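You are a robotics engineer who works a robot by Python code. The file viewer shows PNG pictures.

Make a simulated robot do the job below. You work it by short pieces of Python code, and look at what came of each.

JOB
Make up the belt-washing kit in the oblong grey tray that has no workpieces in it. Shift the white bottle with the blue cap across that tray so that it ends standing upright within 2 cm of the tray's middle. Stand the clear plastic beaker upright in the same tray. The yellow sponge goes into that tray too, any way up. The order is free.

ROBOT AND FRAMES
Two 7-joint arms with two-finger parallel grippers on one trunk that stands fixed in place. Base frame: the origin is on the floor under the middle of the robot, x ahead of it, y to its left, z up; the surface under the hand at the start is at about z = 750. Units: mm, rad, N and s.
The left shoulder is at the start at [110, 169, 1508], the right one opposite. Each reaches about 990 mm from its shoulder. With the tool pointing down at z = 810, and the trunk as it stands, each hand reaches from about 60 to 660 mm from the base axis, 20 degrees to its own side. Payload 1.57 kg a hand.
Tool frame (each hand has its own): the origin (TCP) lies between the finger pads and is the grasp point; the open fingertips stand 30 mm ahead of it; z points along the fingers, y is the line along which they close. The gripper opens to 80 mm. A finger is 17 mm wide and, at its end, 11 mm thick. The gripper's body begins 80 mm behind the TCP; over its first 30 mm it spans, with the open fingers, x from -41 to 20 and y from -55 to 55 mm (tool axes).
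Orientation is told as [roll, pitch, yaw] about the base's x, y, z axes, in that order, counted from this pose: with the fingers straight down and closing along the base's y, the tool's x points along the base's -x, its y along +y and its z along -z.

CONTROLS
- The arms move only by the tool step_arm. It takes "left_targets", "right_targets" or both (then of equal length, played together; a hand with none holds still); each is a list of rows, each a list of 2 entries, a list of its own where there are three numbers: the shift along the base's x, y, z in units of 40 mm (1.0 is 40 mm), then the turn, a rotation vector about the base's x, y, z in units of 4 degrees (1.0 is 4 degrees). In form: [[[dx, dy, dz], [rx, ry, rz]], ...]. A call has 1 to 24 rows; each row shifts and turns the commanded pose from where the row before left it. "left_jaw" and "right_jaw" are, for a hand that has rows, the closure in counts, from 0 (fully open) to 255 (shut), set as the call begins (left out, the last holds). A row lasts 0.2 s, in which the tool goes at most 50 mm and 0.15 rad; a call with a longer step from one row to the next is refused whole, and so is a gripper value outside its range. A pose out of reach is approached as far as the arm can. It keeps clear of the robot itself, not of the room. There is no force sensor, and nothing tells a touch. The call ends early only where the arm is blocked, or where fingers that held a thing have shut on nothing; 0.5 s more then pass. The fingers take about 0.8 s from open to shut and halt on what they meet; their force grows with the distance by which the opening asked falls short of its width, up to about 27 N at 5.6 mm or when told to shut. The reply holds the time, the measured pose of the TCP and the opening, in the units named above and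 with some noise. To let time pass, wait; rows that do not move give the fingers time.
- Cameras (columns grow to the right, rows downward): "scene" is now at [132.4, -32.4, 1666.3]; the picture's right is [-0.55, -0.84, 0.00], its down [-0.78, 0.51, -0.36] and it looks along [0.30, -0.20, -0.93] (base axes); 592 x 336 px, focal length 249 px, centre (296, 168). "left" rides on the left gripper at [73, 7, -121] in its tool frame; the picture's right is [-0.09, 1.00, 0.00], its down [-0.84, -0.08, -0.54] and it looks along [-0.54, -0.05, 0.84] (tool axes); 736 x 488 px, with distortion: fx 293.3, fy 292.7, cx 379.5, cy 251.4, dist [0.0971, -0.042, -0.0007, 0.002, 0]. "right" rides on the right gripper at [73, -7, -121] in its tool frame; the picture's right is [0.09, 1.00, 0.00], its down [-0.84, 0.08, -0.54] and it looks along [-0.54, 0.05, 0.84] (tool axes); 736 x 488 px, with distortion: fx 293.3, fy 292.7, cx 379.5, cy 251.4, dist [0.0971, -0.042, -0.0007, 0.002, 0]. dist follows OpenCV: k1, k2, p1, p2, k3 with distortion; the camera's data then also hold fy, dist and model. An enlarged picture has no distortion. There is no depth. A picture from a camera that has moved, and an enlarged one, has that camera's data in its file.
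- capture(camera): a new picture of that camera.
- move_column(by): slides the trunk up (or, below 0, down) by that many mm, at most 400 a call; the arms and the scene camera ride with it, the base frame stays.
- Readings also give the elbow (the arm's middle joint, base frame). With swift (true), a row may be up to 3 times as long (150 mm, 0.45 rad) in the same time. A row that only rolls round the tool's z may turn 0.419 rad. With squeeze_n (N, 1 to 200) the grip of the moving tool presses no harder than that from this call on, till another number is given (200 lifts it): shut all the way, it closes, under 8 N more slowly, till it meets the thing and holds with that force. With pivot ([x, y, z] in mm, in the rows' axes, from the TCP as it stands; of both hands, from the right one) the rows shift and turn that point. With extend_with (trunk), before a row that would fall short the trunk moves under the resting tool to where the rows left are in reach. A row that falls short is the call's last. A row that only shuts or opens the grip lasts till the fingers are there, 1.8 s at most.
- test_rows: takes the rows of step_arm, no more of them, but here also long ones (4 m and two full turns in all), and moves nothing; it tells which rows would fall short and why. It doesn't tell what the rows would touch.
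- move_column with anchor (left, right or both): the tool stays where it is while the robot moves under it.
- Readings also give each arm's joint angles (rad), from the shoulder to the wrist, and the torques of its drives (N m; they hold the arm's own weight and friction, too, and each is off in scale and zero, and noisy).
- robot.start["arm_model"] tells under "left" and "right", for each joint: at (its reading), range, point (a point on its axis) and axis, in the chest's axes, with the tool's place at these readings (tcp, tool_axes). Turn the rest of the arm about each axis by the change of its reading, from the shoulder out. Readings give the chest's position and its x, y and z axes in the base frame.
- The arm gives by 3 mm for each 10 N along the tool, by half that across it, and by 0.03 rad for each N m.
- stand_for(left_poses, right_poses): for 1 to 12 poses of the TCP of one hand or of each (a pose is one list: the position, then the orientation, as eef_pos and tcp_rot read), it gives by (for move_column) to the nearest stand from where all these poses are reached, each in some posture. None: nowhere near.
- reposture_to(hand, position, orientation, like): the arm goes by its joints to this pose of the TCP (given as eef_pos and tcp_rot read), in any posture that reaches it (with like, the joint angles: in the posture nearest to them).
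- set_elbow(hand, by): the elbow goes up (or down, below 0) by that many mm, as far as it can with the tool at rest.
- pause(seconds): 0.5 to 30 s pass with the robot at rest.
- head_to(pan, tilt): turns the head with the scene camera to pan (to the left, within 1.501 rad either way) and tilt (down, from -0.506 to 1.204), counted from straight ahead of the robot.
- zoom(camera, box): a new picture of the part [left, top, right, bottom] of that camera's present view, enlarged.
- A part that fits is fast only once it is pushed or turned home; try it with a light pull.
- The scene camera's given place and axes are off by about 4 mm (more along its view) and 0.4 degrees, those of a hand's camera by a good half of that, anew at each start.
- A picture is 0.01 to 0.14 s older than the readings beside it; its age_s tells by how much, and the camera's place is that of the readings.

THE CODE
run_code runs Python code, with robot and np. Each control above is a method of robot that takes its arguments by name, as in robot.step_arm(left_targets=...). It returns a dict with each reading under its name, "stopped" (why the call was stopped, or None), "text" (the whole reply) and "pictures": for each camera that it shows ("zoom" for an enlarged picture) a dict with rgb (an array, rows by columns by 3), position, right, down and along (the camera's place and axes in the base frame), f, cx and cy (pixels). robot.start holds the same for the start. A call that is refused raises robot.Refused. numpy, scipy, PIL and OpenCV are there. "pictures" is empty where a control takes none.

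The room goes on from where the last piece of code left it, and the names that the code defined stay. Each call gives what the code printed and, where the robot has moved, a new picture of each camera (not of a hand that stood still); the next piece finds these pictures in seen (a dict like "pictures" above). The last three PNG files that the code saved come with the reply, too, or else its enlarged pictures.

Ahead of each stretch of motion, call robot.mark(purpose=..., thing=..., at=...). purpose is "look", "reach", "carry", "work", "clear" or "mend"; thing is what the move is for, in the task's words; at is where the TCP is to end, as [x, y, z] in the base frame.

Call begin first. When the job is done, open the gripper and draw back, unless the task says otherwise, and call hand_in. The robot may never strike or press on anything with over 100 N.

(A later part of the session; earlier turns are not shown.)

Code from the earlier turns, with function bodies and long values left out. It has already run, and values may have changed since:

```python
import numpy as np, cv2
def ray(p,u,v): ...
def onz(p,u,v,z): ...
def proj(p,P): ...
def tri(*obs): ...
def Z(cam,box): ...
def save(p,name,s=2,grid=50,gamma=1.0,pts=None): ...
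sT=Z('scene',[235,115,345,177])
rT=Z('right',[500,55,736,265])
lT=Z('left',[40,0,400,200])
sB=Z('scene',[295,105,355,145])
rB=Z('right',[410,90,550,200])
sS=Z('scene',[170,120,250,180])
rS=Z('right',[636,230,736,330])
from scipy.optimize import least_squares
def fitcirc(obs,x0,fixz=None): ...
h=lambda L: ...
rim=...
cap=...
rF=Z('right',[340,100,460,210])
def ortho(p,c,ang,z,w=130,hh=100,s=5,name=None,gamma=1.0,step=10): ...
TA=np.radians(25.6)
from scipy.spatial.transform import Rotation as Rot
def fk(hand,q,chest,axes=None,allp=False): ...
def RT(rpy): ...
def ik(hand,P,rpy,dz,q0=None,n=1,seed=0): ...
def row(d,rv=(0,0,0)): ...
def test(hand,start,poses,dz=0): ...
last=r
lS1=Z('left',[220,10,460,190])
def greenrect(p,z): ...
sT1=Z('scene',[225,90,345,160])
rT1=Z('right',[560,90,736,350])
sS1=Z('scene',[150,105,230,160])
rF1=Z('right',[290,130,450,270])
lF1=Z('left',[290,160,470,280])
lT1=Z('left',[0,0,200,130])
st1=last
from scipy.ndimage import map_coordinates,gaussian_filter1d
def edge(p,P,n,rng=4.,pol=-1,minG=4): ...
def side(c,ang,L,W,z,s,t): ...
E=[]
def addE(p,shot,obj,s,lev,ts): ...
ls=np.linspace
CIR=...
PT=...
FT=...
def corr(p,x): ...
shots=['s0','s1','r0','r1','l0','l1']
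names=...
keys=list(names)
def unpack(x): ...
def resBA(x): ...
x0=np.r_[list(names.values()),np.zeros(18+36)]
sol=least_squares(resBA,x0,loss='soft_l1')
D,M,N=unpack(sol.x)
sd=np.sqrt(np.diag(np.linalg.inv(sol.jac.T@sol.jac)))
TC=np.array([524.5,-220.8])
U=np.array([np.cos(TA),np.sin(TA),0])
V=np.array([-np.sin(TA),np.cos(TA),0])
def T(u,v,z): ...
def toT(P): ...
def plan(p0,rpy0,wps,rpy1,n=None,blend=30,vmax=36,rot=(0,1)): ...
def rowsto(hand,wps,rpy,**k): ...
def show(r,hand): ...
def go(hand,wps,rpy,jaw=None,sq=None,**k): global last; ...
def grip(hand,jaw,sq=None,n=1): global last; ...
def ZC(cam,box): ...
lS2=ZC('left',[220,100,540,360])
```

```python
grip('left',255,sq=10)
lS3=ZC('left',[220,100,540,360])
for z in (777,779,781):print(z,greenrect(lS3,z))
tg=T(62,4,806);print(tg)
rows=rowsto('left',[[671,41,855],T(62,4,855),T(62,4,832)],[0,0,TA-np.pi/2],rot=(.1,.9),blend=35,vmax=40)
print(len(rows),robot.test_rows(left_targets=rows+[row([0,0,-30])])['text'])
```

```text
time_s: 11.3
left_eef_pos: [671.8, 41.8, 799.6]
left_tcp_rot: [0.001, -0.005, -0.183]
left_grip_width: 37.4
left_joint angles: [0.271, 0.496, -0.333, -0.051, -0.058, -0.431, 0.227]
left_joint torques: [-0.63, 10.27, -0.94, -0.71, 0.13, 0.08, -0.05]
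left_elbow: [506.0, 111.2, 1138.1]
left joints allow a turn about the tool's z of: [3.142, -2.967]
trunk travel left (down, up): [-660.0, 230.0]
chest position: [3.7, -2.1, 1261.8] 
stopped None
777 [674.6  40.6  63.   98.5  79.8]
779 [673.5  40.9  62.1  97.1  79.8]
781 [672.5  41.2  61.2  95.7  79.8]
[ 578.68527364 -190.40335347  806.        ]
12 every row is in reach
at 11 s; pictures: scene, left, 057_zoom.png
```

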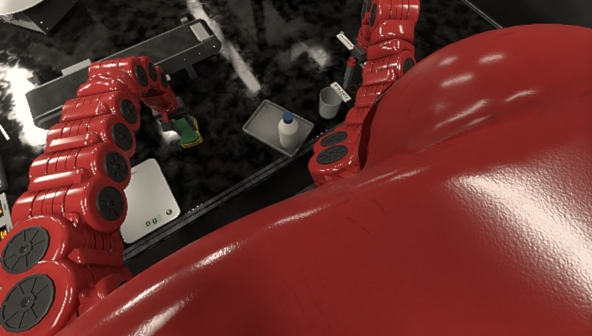

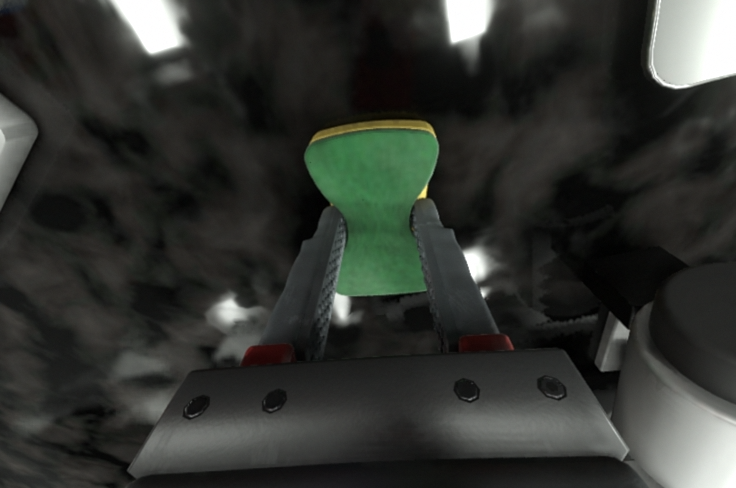

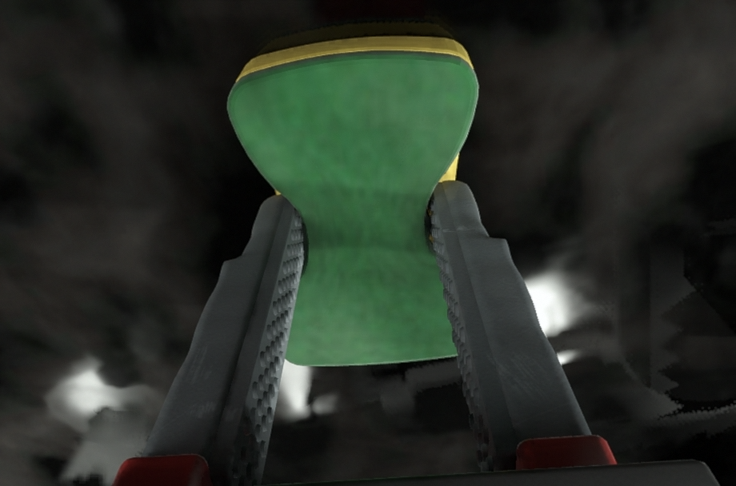

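```python
robot.mark(purpose='carry',thing='yellow sponge',at=[float(x) for x in T(62,4,804).round(1)])
go('left',[[671,41,855],T(62,4,855),T(62,4,830)],[0,0,TA-np.pi/2],rot=(.1,.9),blend=35,vmax=40)
print(toT(last['left_eef_pos']))
lS4=ZC('left',[120,40,600,360])
ortho(lS4,TC,TA,771,name='a.png')
ortho(lS4,TC,TA,last['left_eef_pos'][2]-20.5,name='b.png')
sT4=ZC('scene',[200,70,345,160]);save(sT4,'c.png')
```

```text
12 rows
time_s: 14.6
left_eef_pos: [579.5, -190.8, 829.5]
left_tcp_rot: [-0.002, 0.005, -1.128]
left_grip_width: 45.6
left_joint angles: [-0.246, 0.482, -0.276, 0.003, -0.068, -0.492, -0.326]
left_joint torques: [0.57, 14.76, -2.37, 2.24, 0.19, 0.48, 0.05]
left_elbow: [446.0, -53.9, 1139.1]
left joints allow a turn about the tool's z of: [2.618, -3.491]
trunk travel left (down, up): [-660.0, 230.0]
chest position: [4.7, -1.2, 1260.8] 
stopped None
[62.6  3.3]
at 15 s; pictures: scene, left, a.png, b.png, c.png
```

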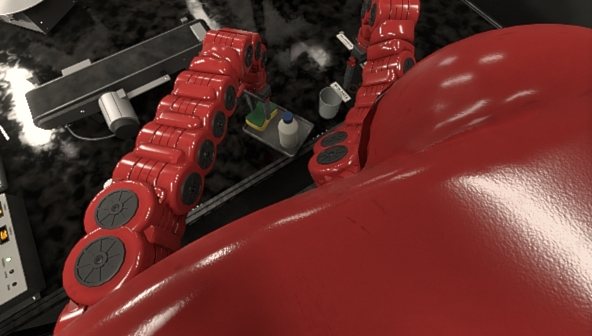

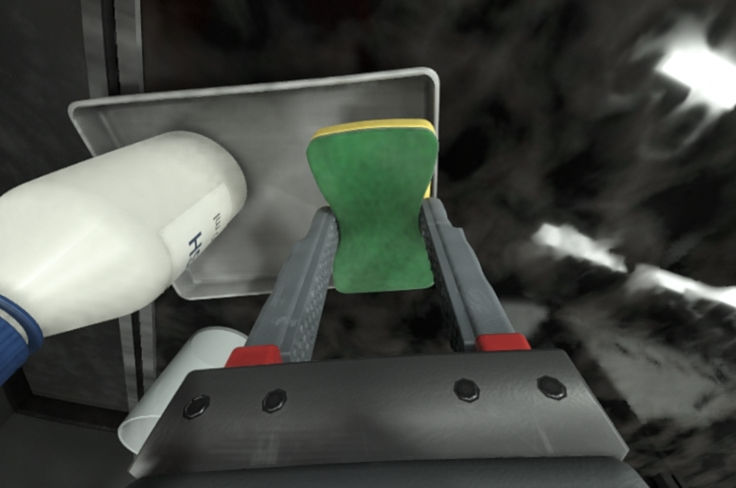

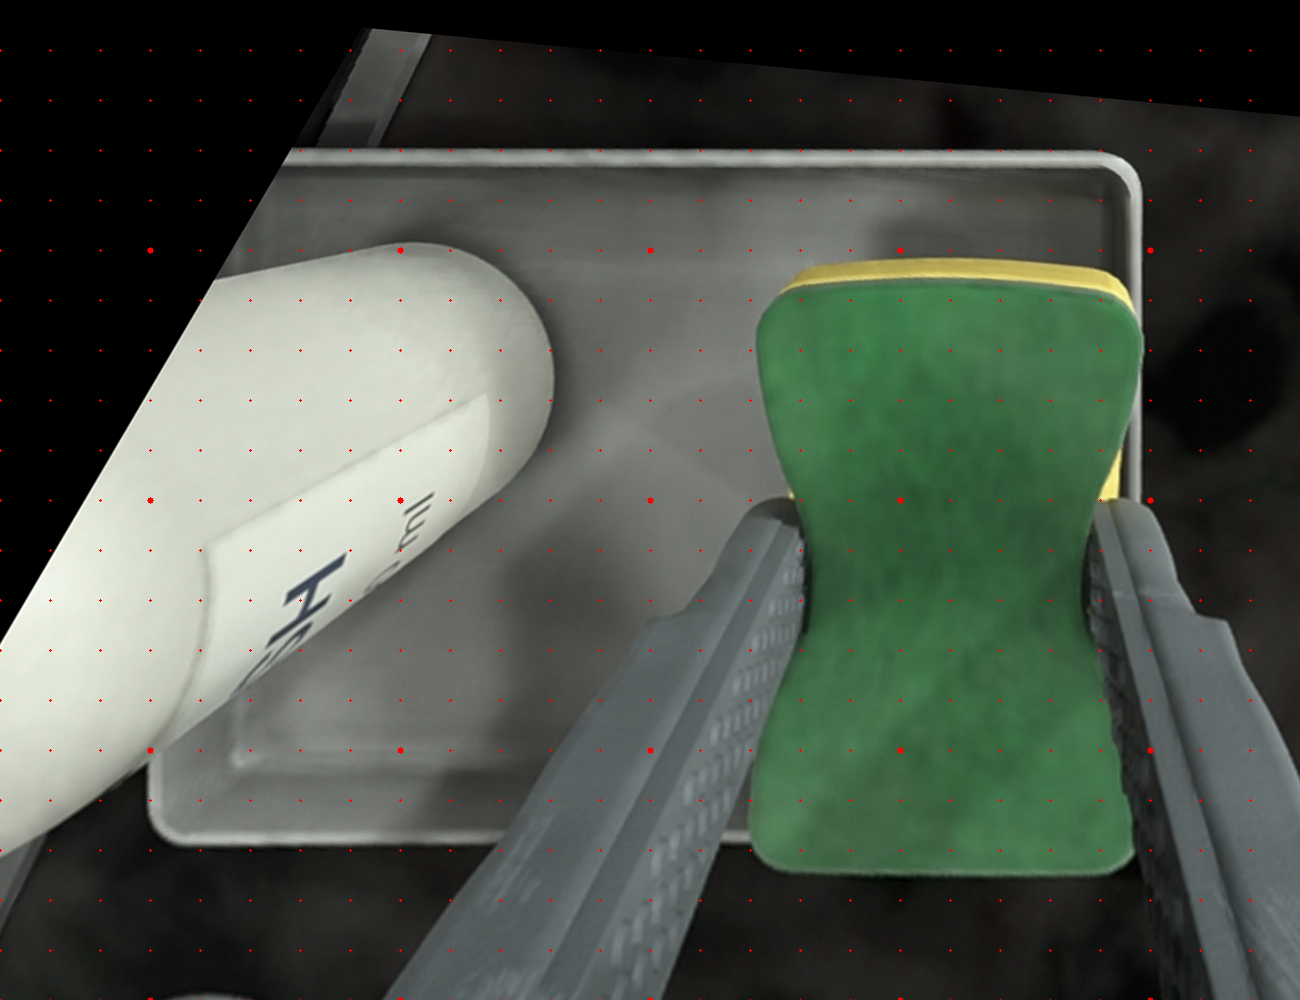

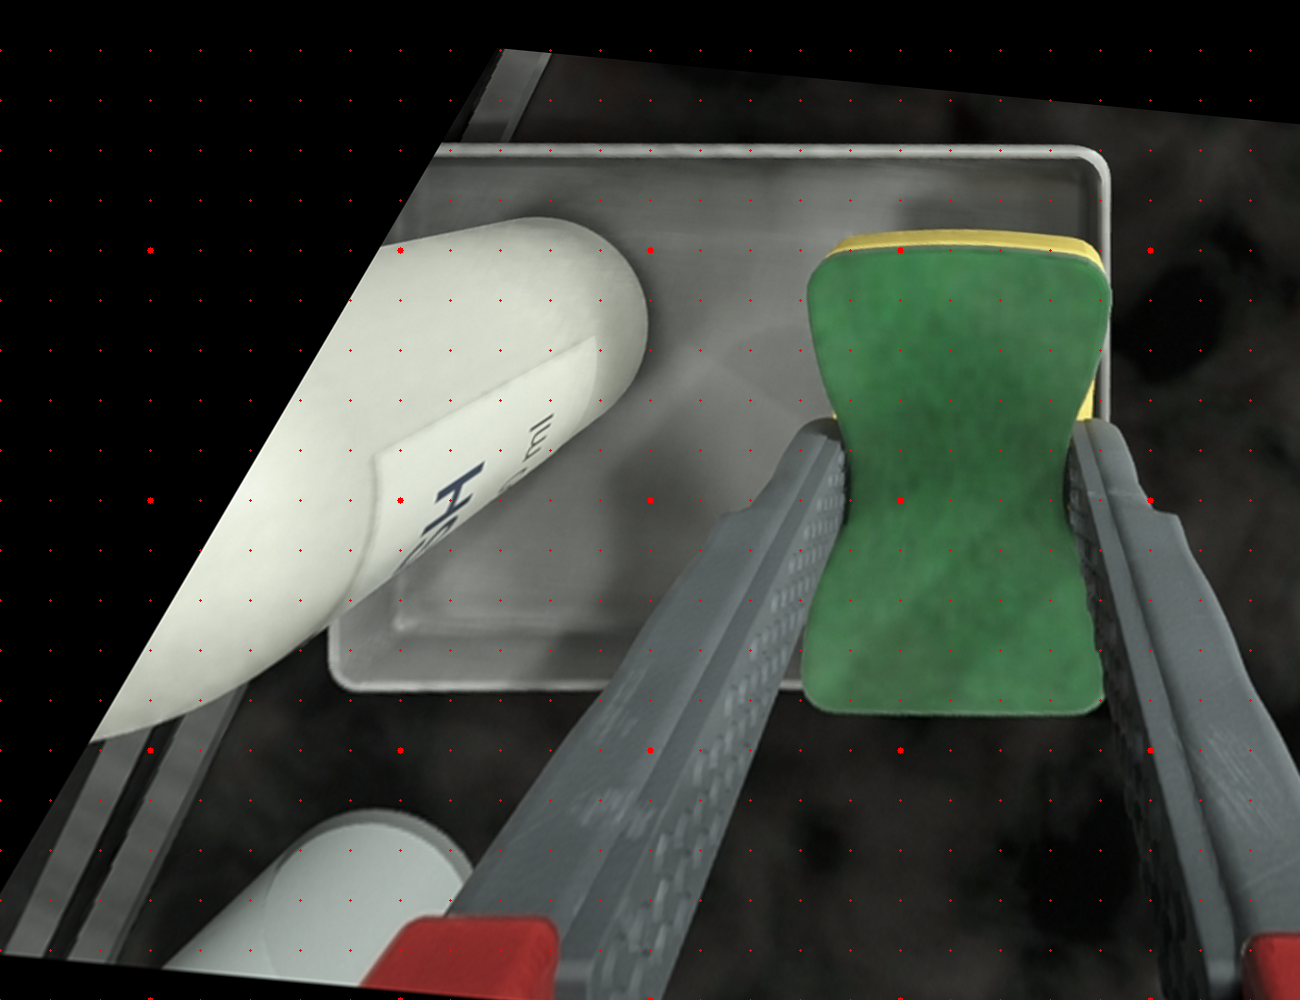

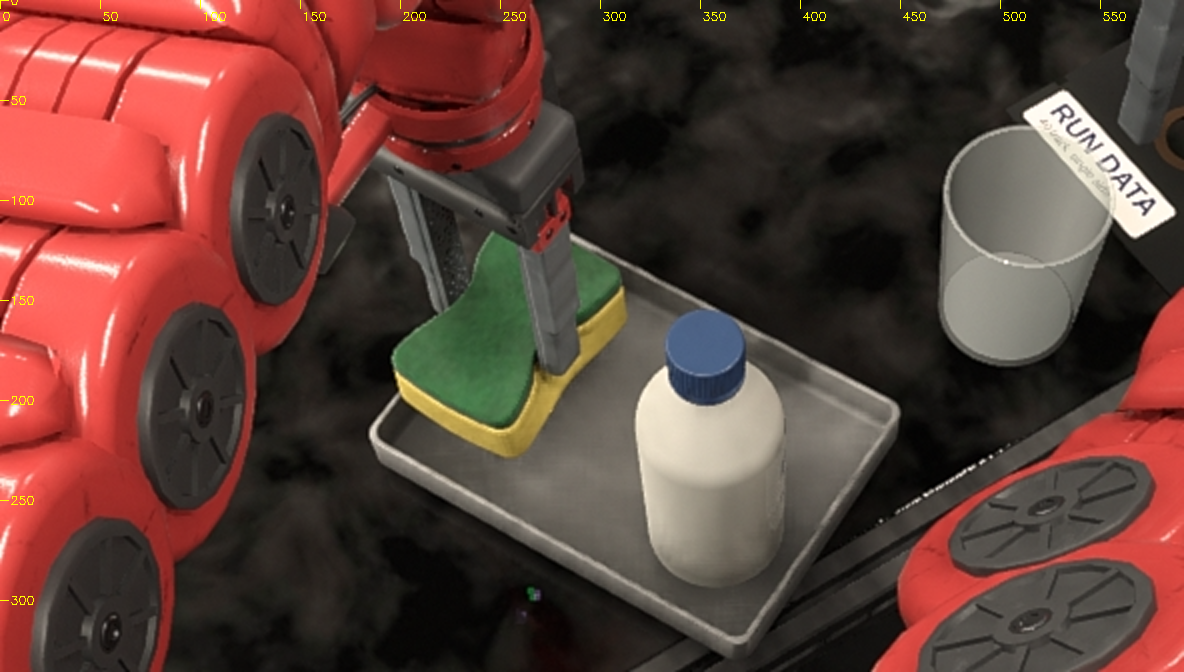

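```python
p=np.array(last['left_eef_pos'])-1.0*U;p[2]=803
go('left',[p],[0,0,last['left_tcp_rot'][2]+0.012],n=4)
print(toT(last['left_eef_pos']))
if last['stopped'] is None and abs(last['left_eef_pos'][2]-803)<2.5:
    robot.mark(purpose='clear',thing='yellow sponge',at=[float(x) for x in p.round(1)])
    grip('left',0,sq=200)
lS5=ZC('left',[20,20,560,380])
ortho(lS5,TC,TA,770,name='a.png')
ortho(lS5,TC,TA,781.5,name='b.png')
sT5=ZC('scene',[215,80,345,160]);save(sT5,'c.png')
```

```text
4 rows
time_s: 17.4
left_eef_pos: [577.8, -193.9, 803.6]
left_tcp_rot: [-0.002, 0.001, -1.117]
left_grip_width: 34.9
left_joint angles: [-0.339, 0.459, -0.215, 0.014, -0.08, -0.482, -0.349]
left_joint torques: [0.88, 8.48, -2.54, 0.59, 0.1, -0.41, 0.0]
left_elbow: [442.3, -61.9, 1115.6]
left joints allow a turn about the tool's z of: [2.618, -3.491]
trunk travel left (down, up): [-660.0, 230.0]
chest position: [4.4, -1.0, 1260.8] 
stopped None
[59.7  1.2]
time_s: 18.2
left_eef_pos: [578.1, -191.9, 802.1]
left_tcp_rot: [0.003, -0.005, -1.119]
left_grip_width: 79.9
left_joint angles: [-0.309, 0.459, -0.234, 0.012, -0.091, -0.48, -0.337]
left_joint torques: [-0.97, 14.17, -0.12, 3.06, 0.17, -0.19, -0.07]
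left_elbow: [440.4, -58.1, 1120.7]
left joints allow a turn about the tool's z of: [2.618, -3.491]
trunk travel left (down, up): [-660.0, 230.0]
chest position: [4.7, -1.3, 1260.7] 
stopped None
at 18 s; pictures: scene, left, a.png, b.png, c.png
```

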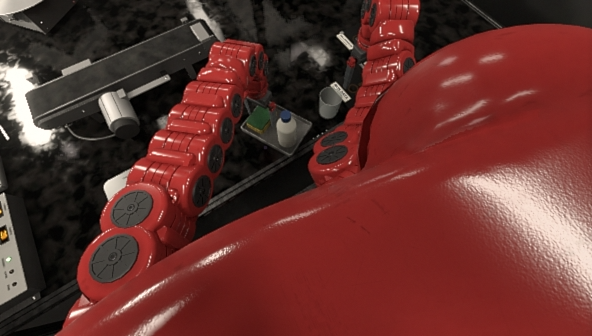

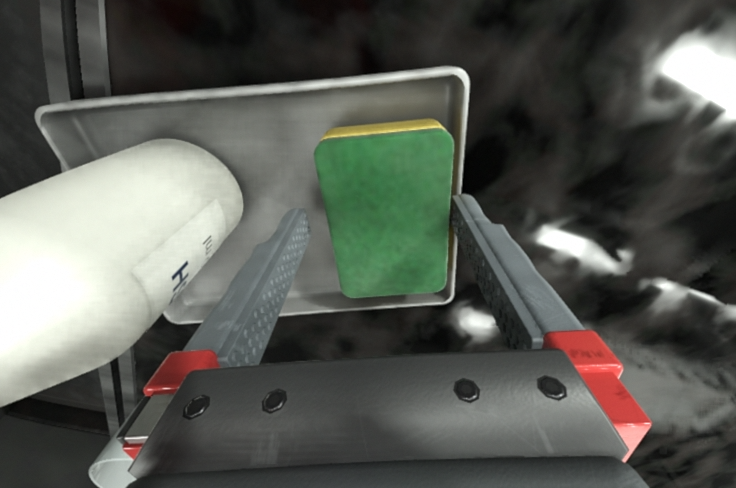

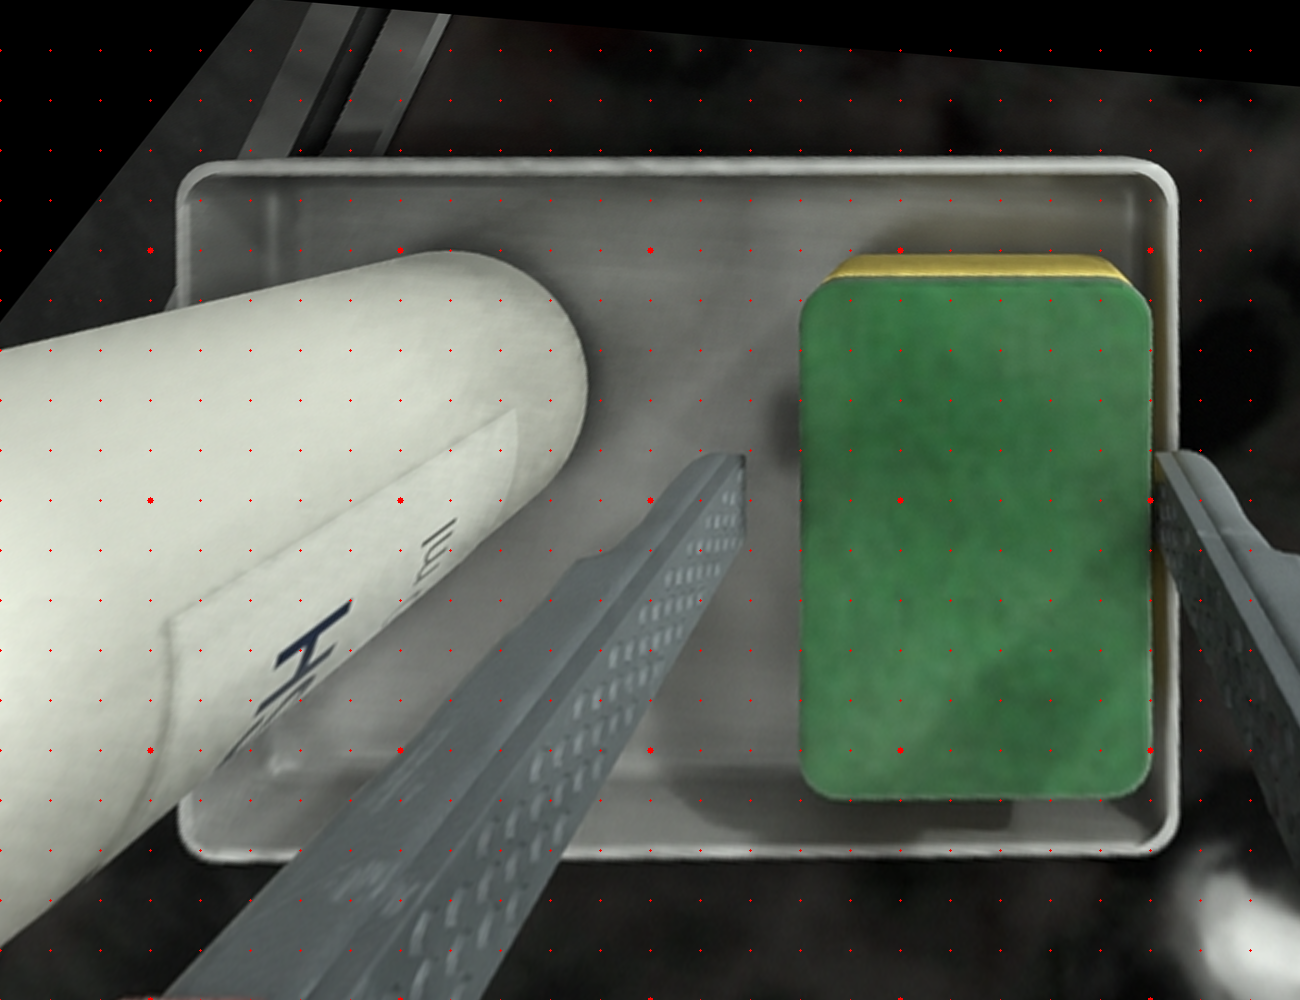

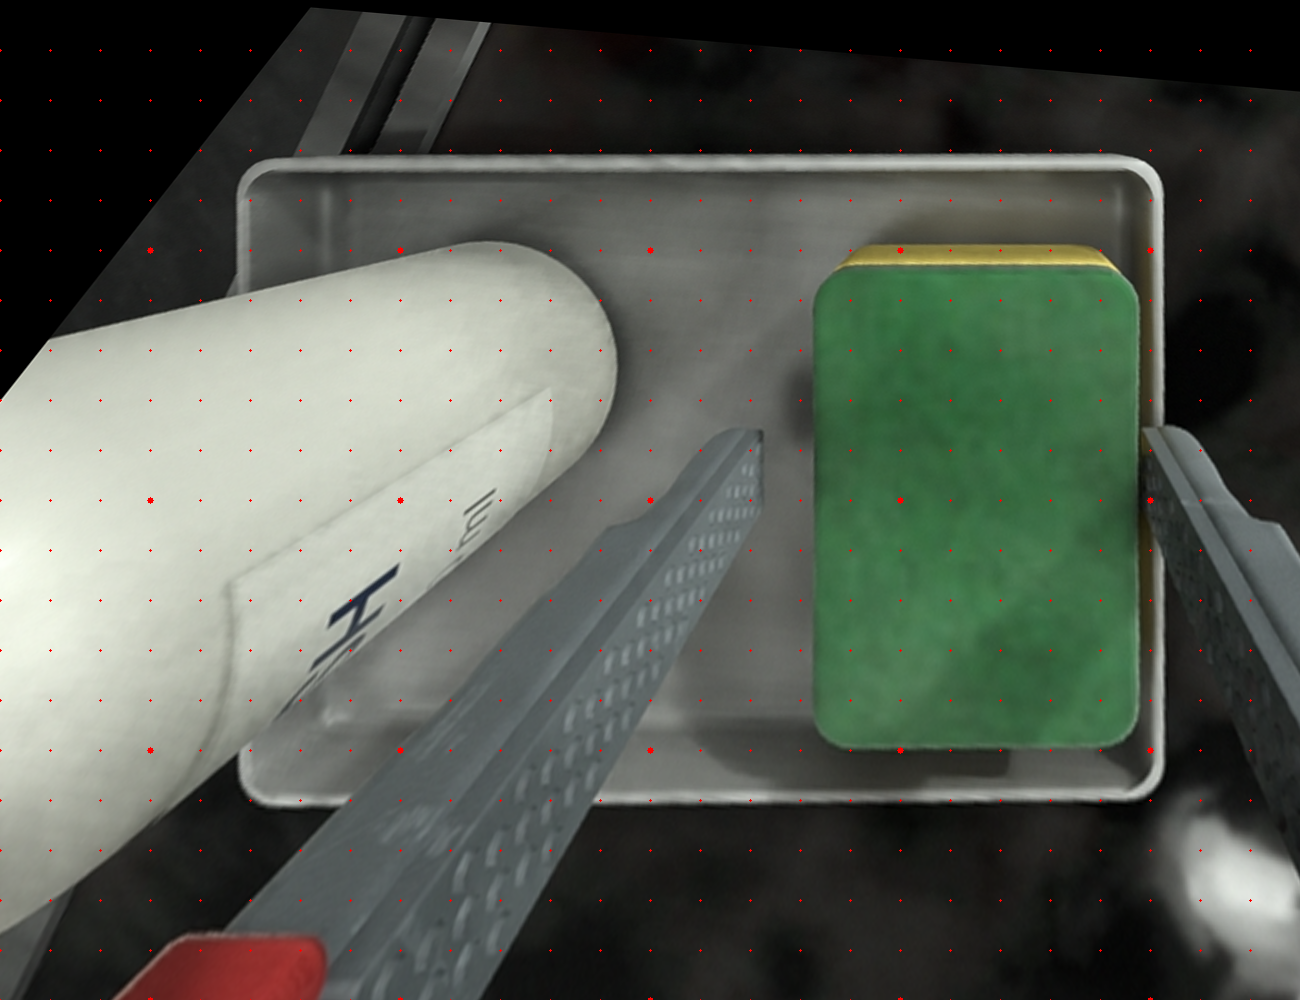

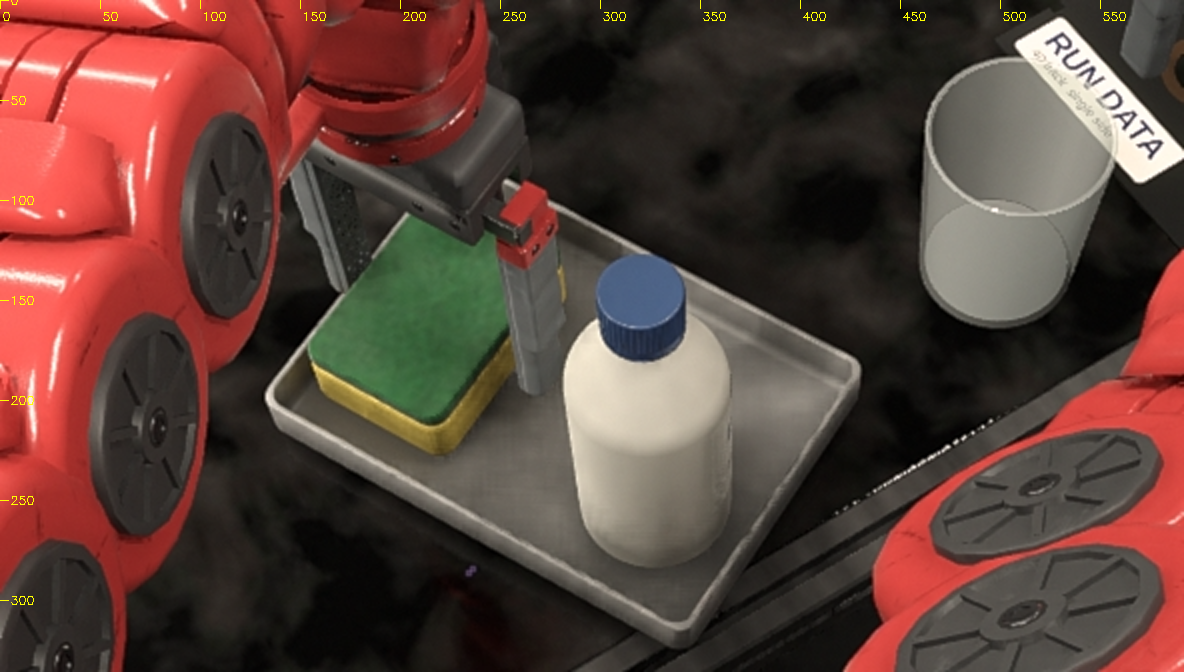

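```python
TC0=TC.copy()
TC=T(5.6,-1.7,0)[:2];TA=np.radians(25.9);U=np.array([np.cos(TA),np.sin(TA),0]);V=np.array([-np.sin(TA),np.cos(TA),0]);print(TC)
c5=onz(sT5,320.7,146,904.5);c1=onz(corr(sT1,M['s']),309.8,124.3,904.5);print(c5,c1,toT(c5))
def ring(c,r,z,n=60): return np.array([[c[0]+r*np.cos(a),c[1]+r*np.sin(a),z] for a in np.linspace(0,2*np.pi,n)])
pts=np.vstack([ring(c5,30,756),ring(c5,30,835),ring(c5,30,855),ring(c5,14.6,904.5),[T(a*100,b*70,770) for a in(-1,1) for b in (-1,1)]])
save(sT5,'a.png',pts=proj(sT5,pts));save(lS5,'b.png',pts=proj(lS5,pts))
B=c5[:2];p=np.array(last['left_eef_pos']);yaw=TA-np.pi/2
rows=rowsto('left',[[p[0],p[1],962],[B[0],B[1],962],[B[0],B[1],848]],[0,0,yaw],blend=35,vmax=40)
d=T(-5,14.5,0)-[B[0],B[1],0]
print(len(rows),robot.test_rows(left_targets=rows+[row([0,0,10]),row(d),row([0,0,-10]),row([0,0,110])])['text'])
```

```text
[ 530.28480792 -219.9134351 ]
[ 472.49511418 -222.74253794  904.5       ] [ 466.59142891 -224.90096706  904.5       ] [-53.2  22.7]
13 every row is in reach
at 18 s; pictures: scene, a.png, b.png
```

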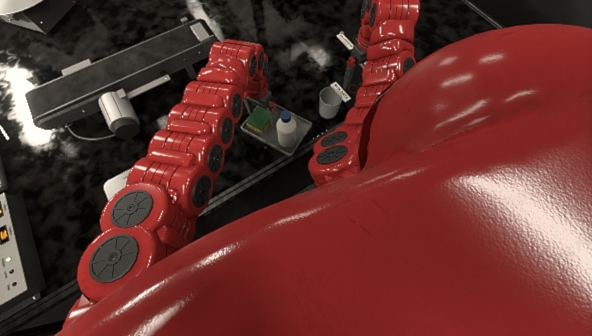

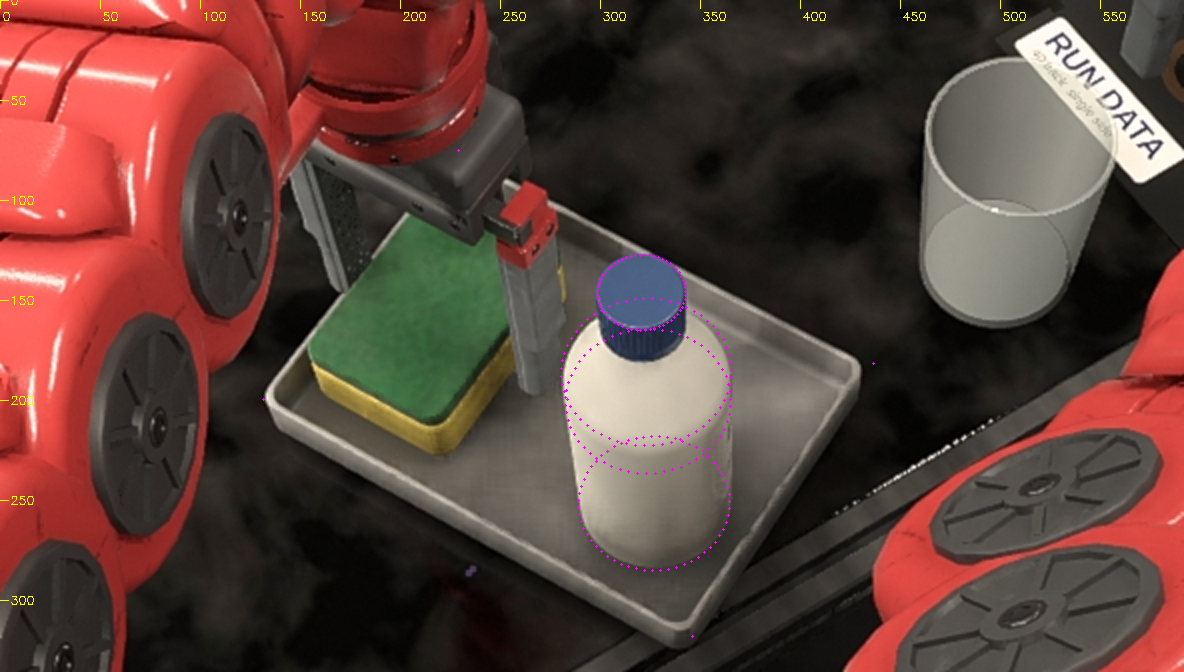

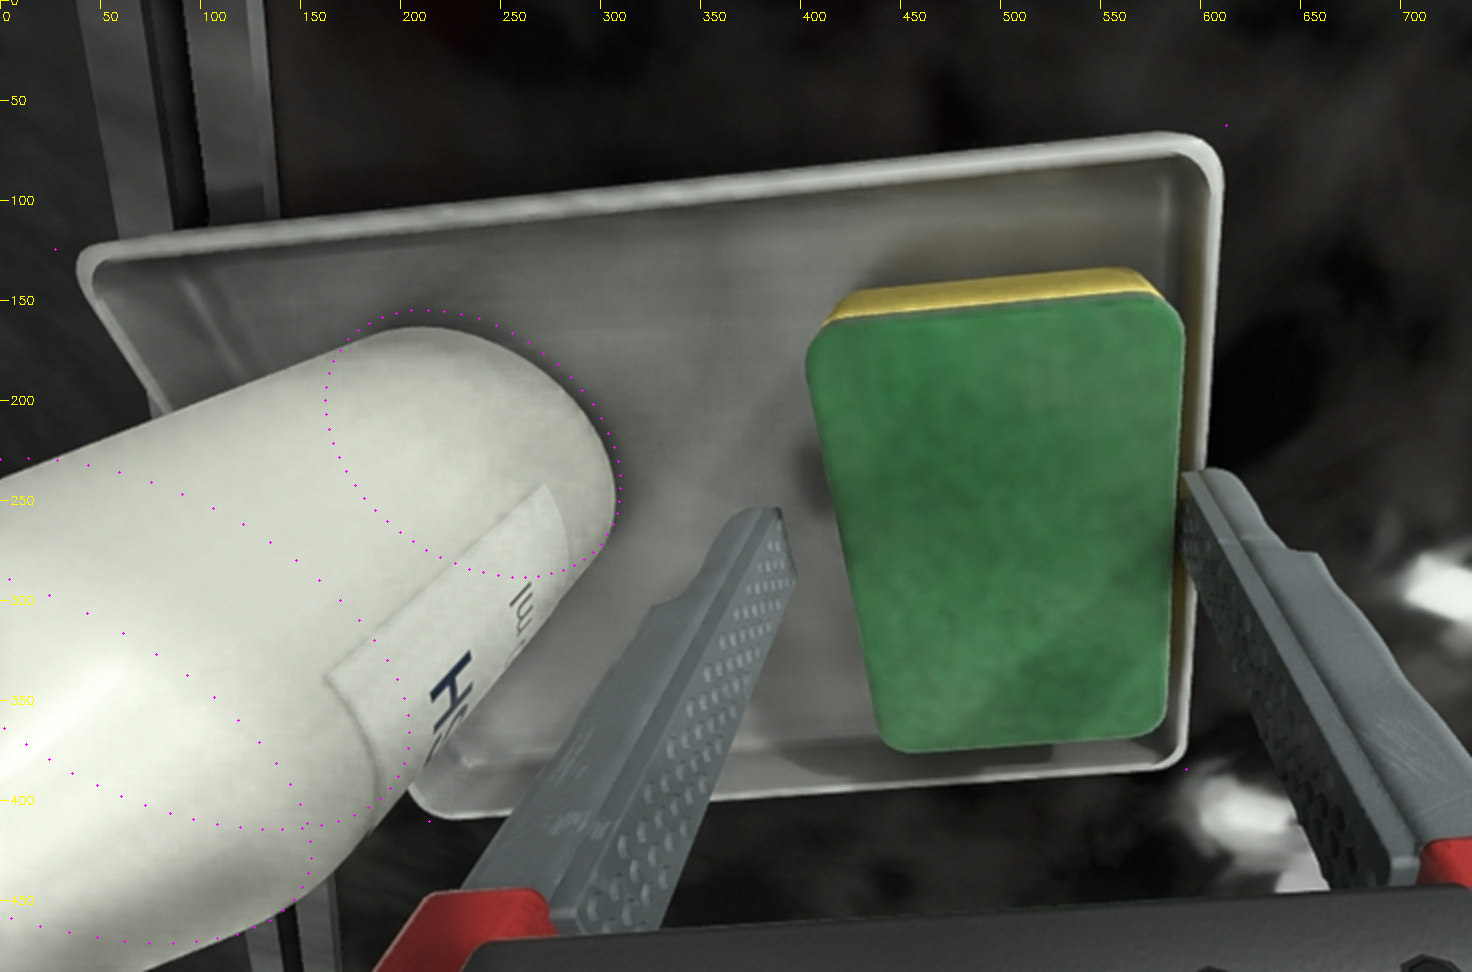

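```python
B=(c5-1.0*V)[:2]
robot.mark(purpose='reach',thing='white bottle with the blue cap',at=[float(B[0]),float(B[1]),845.])
go('left',[[p[0],p[1],958],[B[0],B[1],958],[B[0],B[1],845]],[0,0,yaw],blend=35,vmax=34)
print(toT(last['left_eef_pos']),toT(B))
l6=corr(robot.capture(camera='left')['pictures']['left'],M['l'])
pts=np.vstack([ring(B,30,756),ring(B,30,845),ring(B,14.6,904.5),ring(B,14.6,888),[T(a*100,b*70,770) for a in(-1,1) for b in (-1,1)]])
save(l6,'a.png',pts=proj(l6,pts))
```

```text
15 rows
time_s: 21.9
left_eef_pos: [470.8, -222.1, 846.4]
left_tcp_rot: [0.001, 0.004, -1.117]
left_grip_width: 79.9
left_joint angles: [0.077, 0.356, -0.614, 0.105, -0.483, -0.595, -0.122]
left_joint torques: [0.17, 8.46, -4.29, 3.61, 0.07, -0.21, 0.09]
left_elbow: [360.8, -59.6, 1107.1]
left joints allow a turn about the tool's z of: [2.967, -3.316]
trunk travel left (down, up): [-660.0, 230.0]
chest position: [4.4, -1.3, 1261.1] 
stopped None
[-54.5  24. ] [-53.2  21.7]
at 22 s; pictures: scene, left, a.png
```

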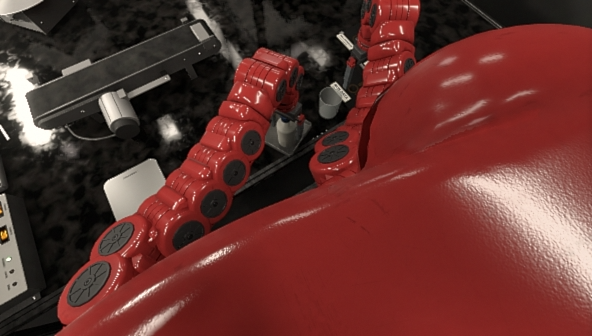

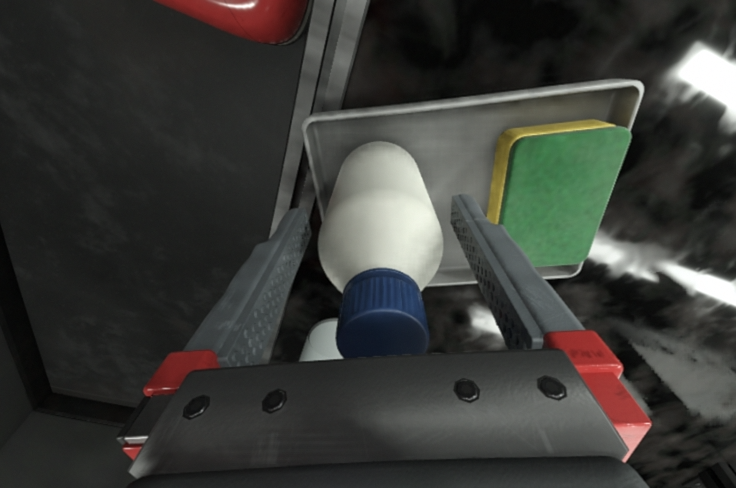

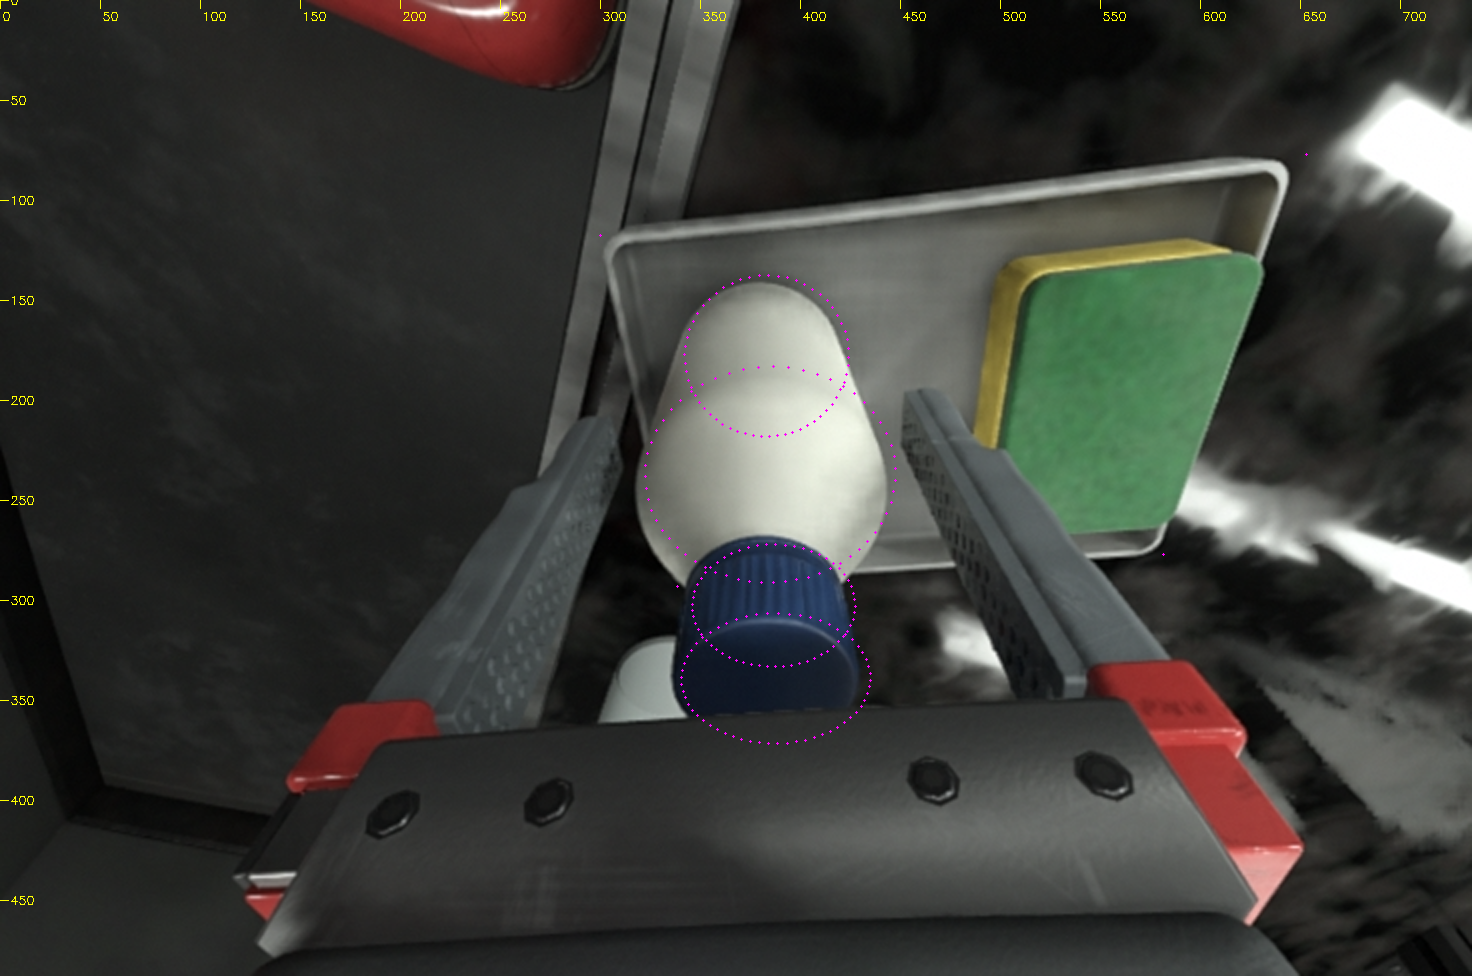

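```python
grip('left',255,sq=18)
print(toT(last['left_eef_pos']))
def fittray(p,sides,z=770):
    O=[]
    for s,ts in sides.items():
        for t in ts:
            P,n=side(TC,TA,200,140,z,s,t);uv=edge(p,P,n,minG=10)
            if uv is not None:O.append((s,uv))
    def res(x):
        r=[]
        for s,uv in O:
            P,n=side(x[:2],x[2],200,140,x[3],s,0);r.append((onz(p,*uv,x[3])-P)@n)
        return np.r_[r,(x[3]-z)*0.3]
    s=least_squares(res,[*TC,TA,z],loss='soft_l1',f_scale=.4)
    print('tray',toT(s.x[:2]),np.degrees(s.x[2]).round(2),s.x[3].round(1),len(O),np.abs(s.fun).max().round(1));return s.x
l7=ZC('left',[240,50,700,370])
fittray(l7,{'+v':ls(-80,80,8),'-u':[30,40,50],'+u':[50,55],'-v':[-10,-5,0,70,80]})
ortho(l7,TC,TA,770,name='a.png');ortho(l7,TC,TA,904.5,name='b.png');ortho(l7,TC,TA,759,name='c.png')
```

```text
time_s: 23.8
left_eef_pos: [471.3, -222.4, 846.6]
left_tcp_rot: [-0.003, 0.007, -1.118]
left_grip_width: 59.5
left_joint angles: [0.065, 0.358, -0.606, 0.108, -0.473, -0.597, -0.124]
left_joint torques: [0.62, 8.29, -3.97, 2.52, -0.09, -0.57, 0.0]
left_elbow: [365.2, -57.5, 1109.1]
left joints allow a turn about the tool's z of: [2.967, -3.316]
trunk travel left (down, up): [-660.0, 230.0]
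chest position: [4.3, -1.4, 1261.1] 
stopped None
[-54.1  23.5]
tray [-0.2  1.9] 26.07 771.2 18 1.8
at 24 s; pictures: scene, left, a.png, b.png, c.png
```

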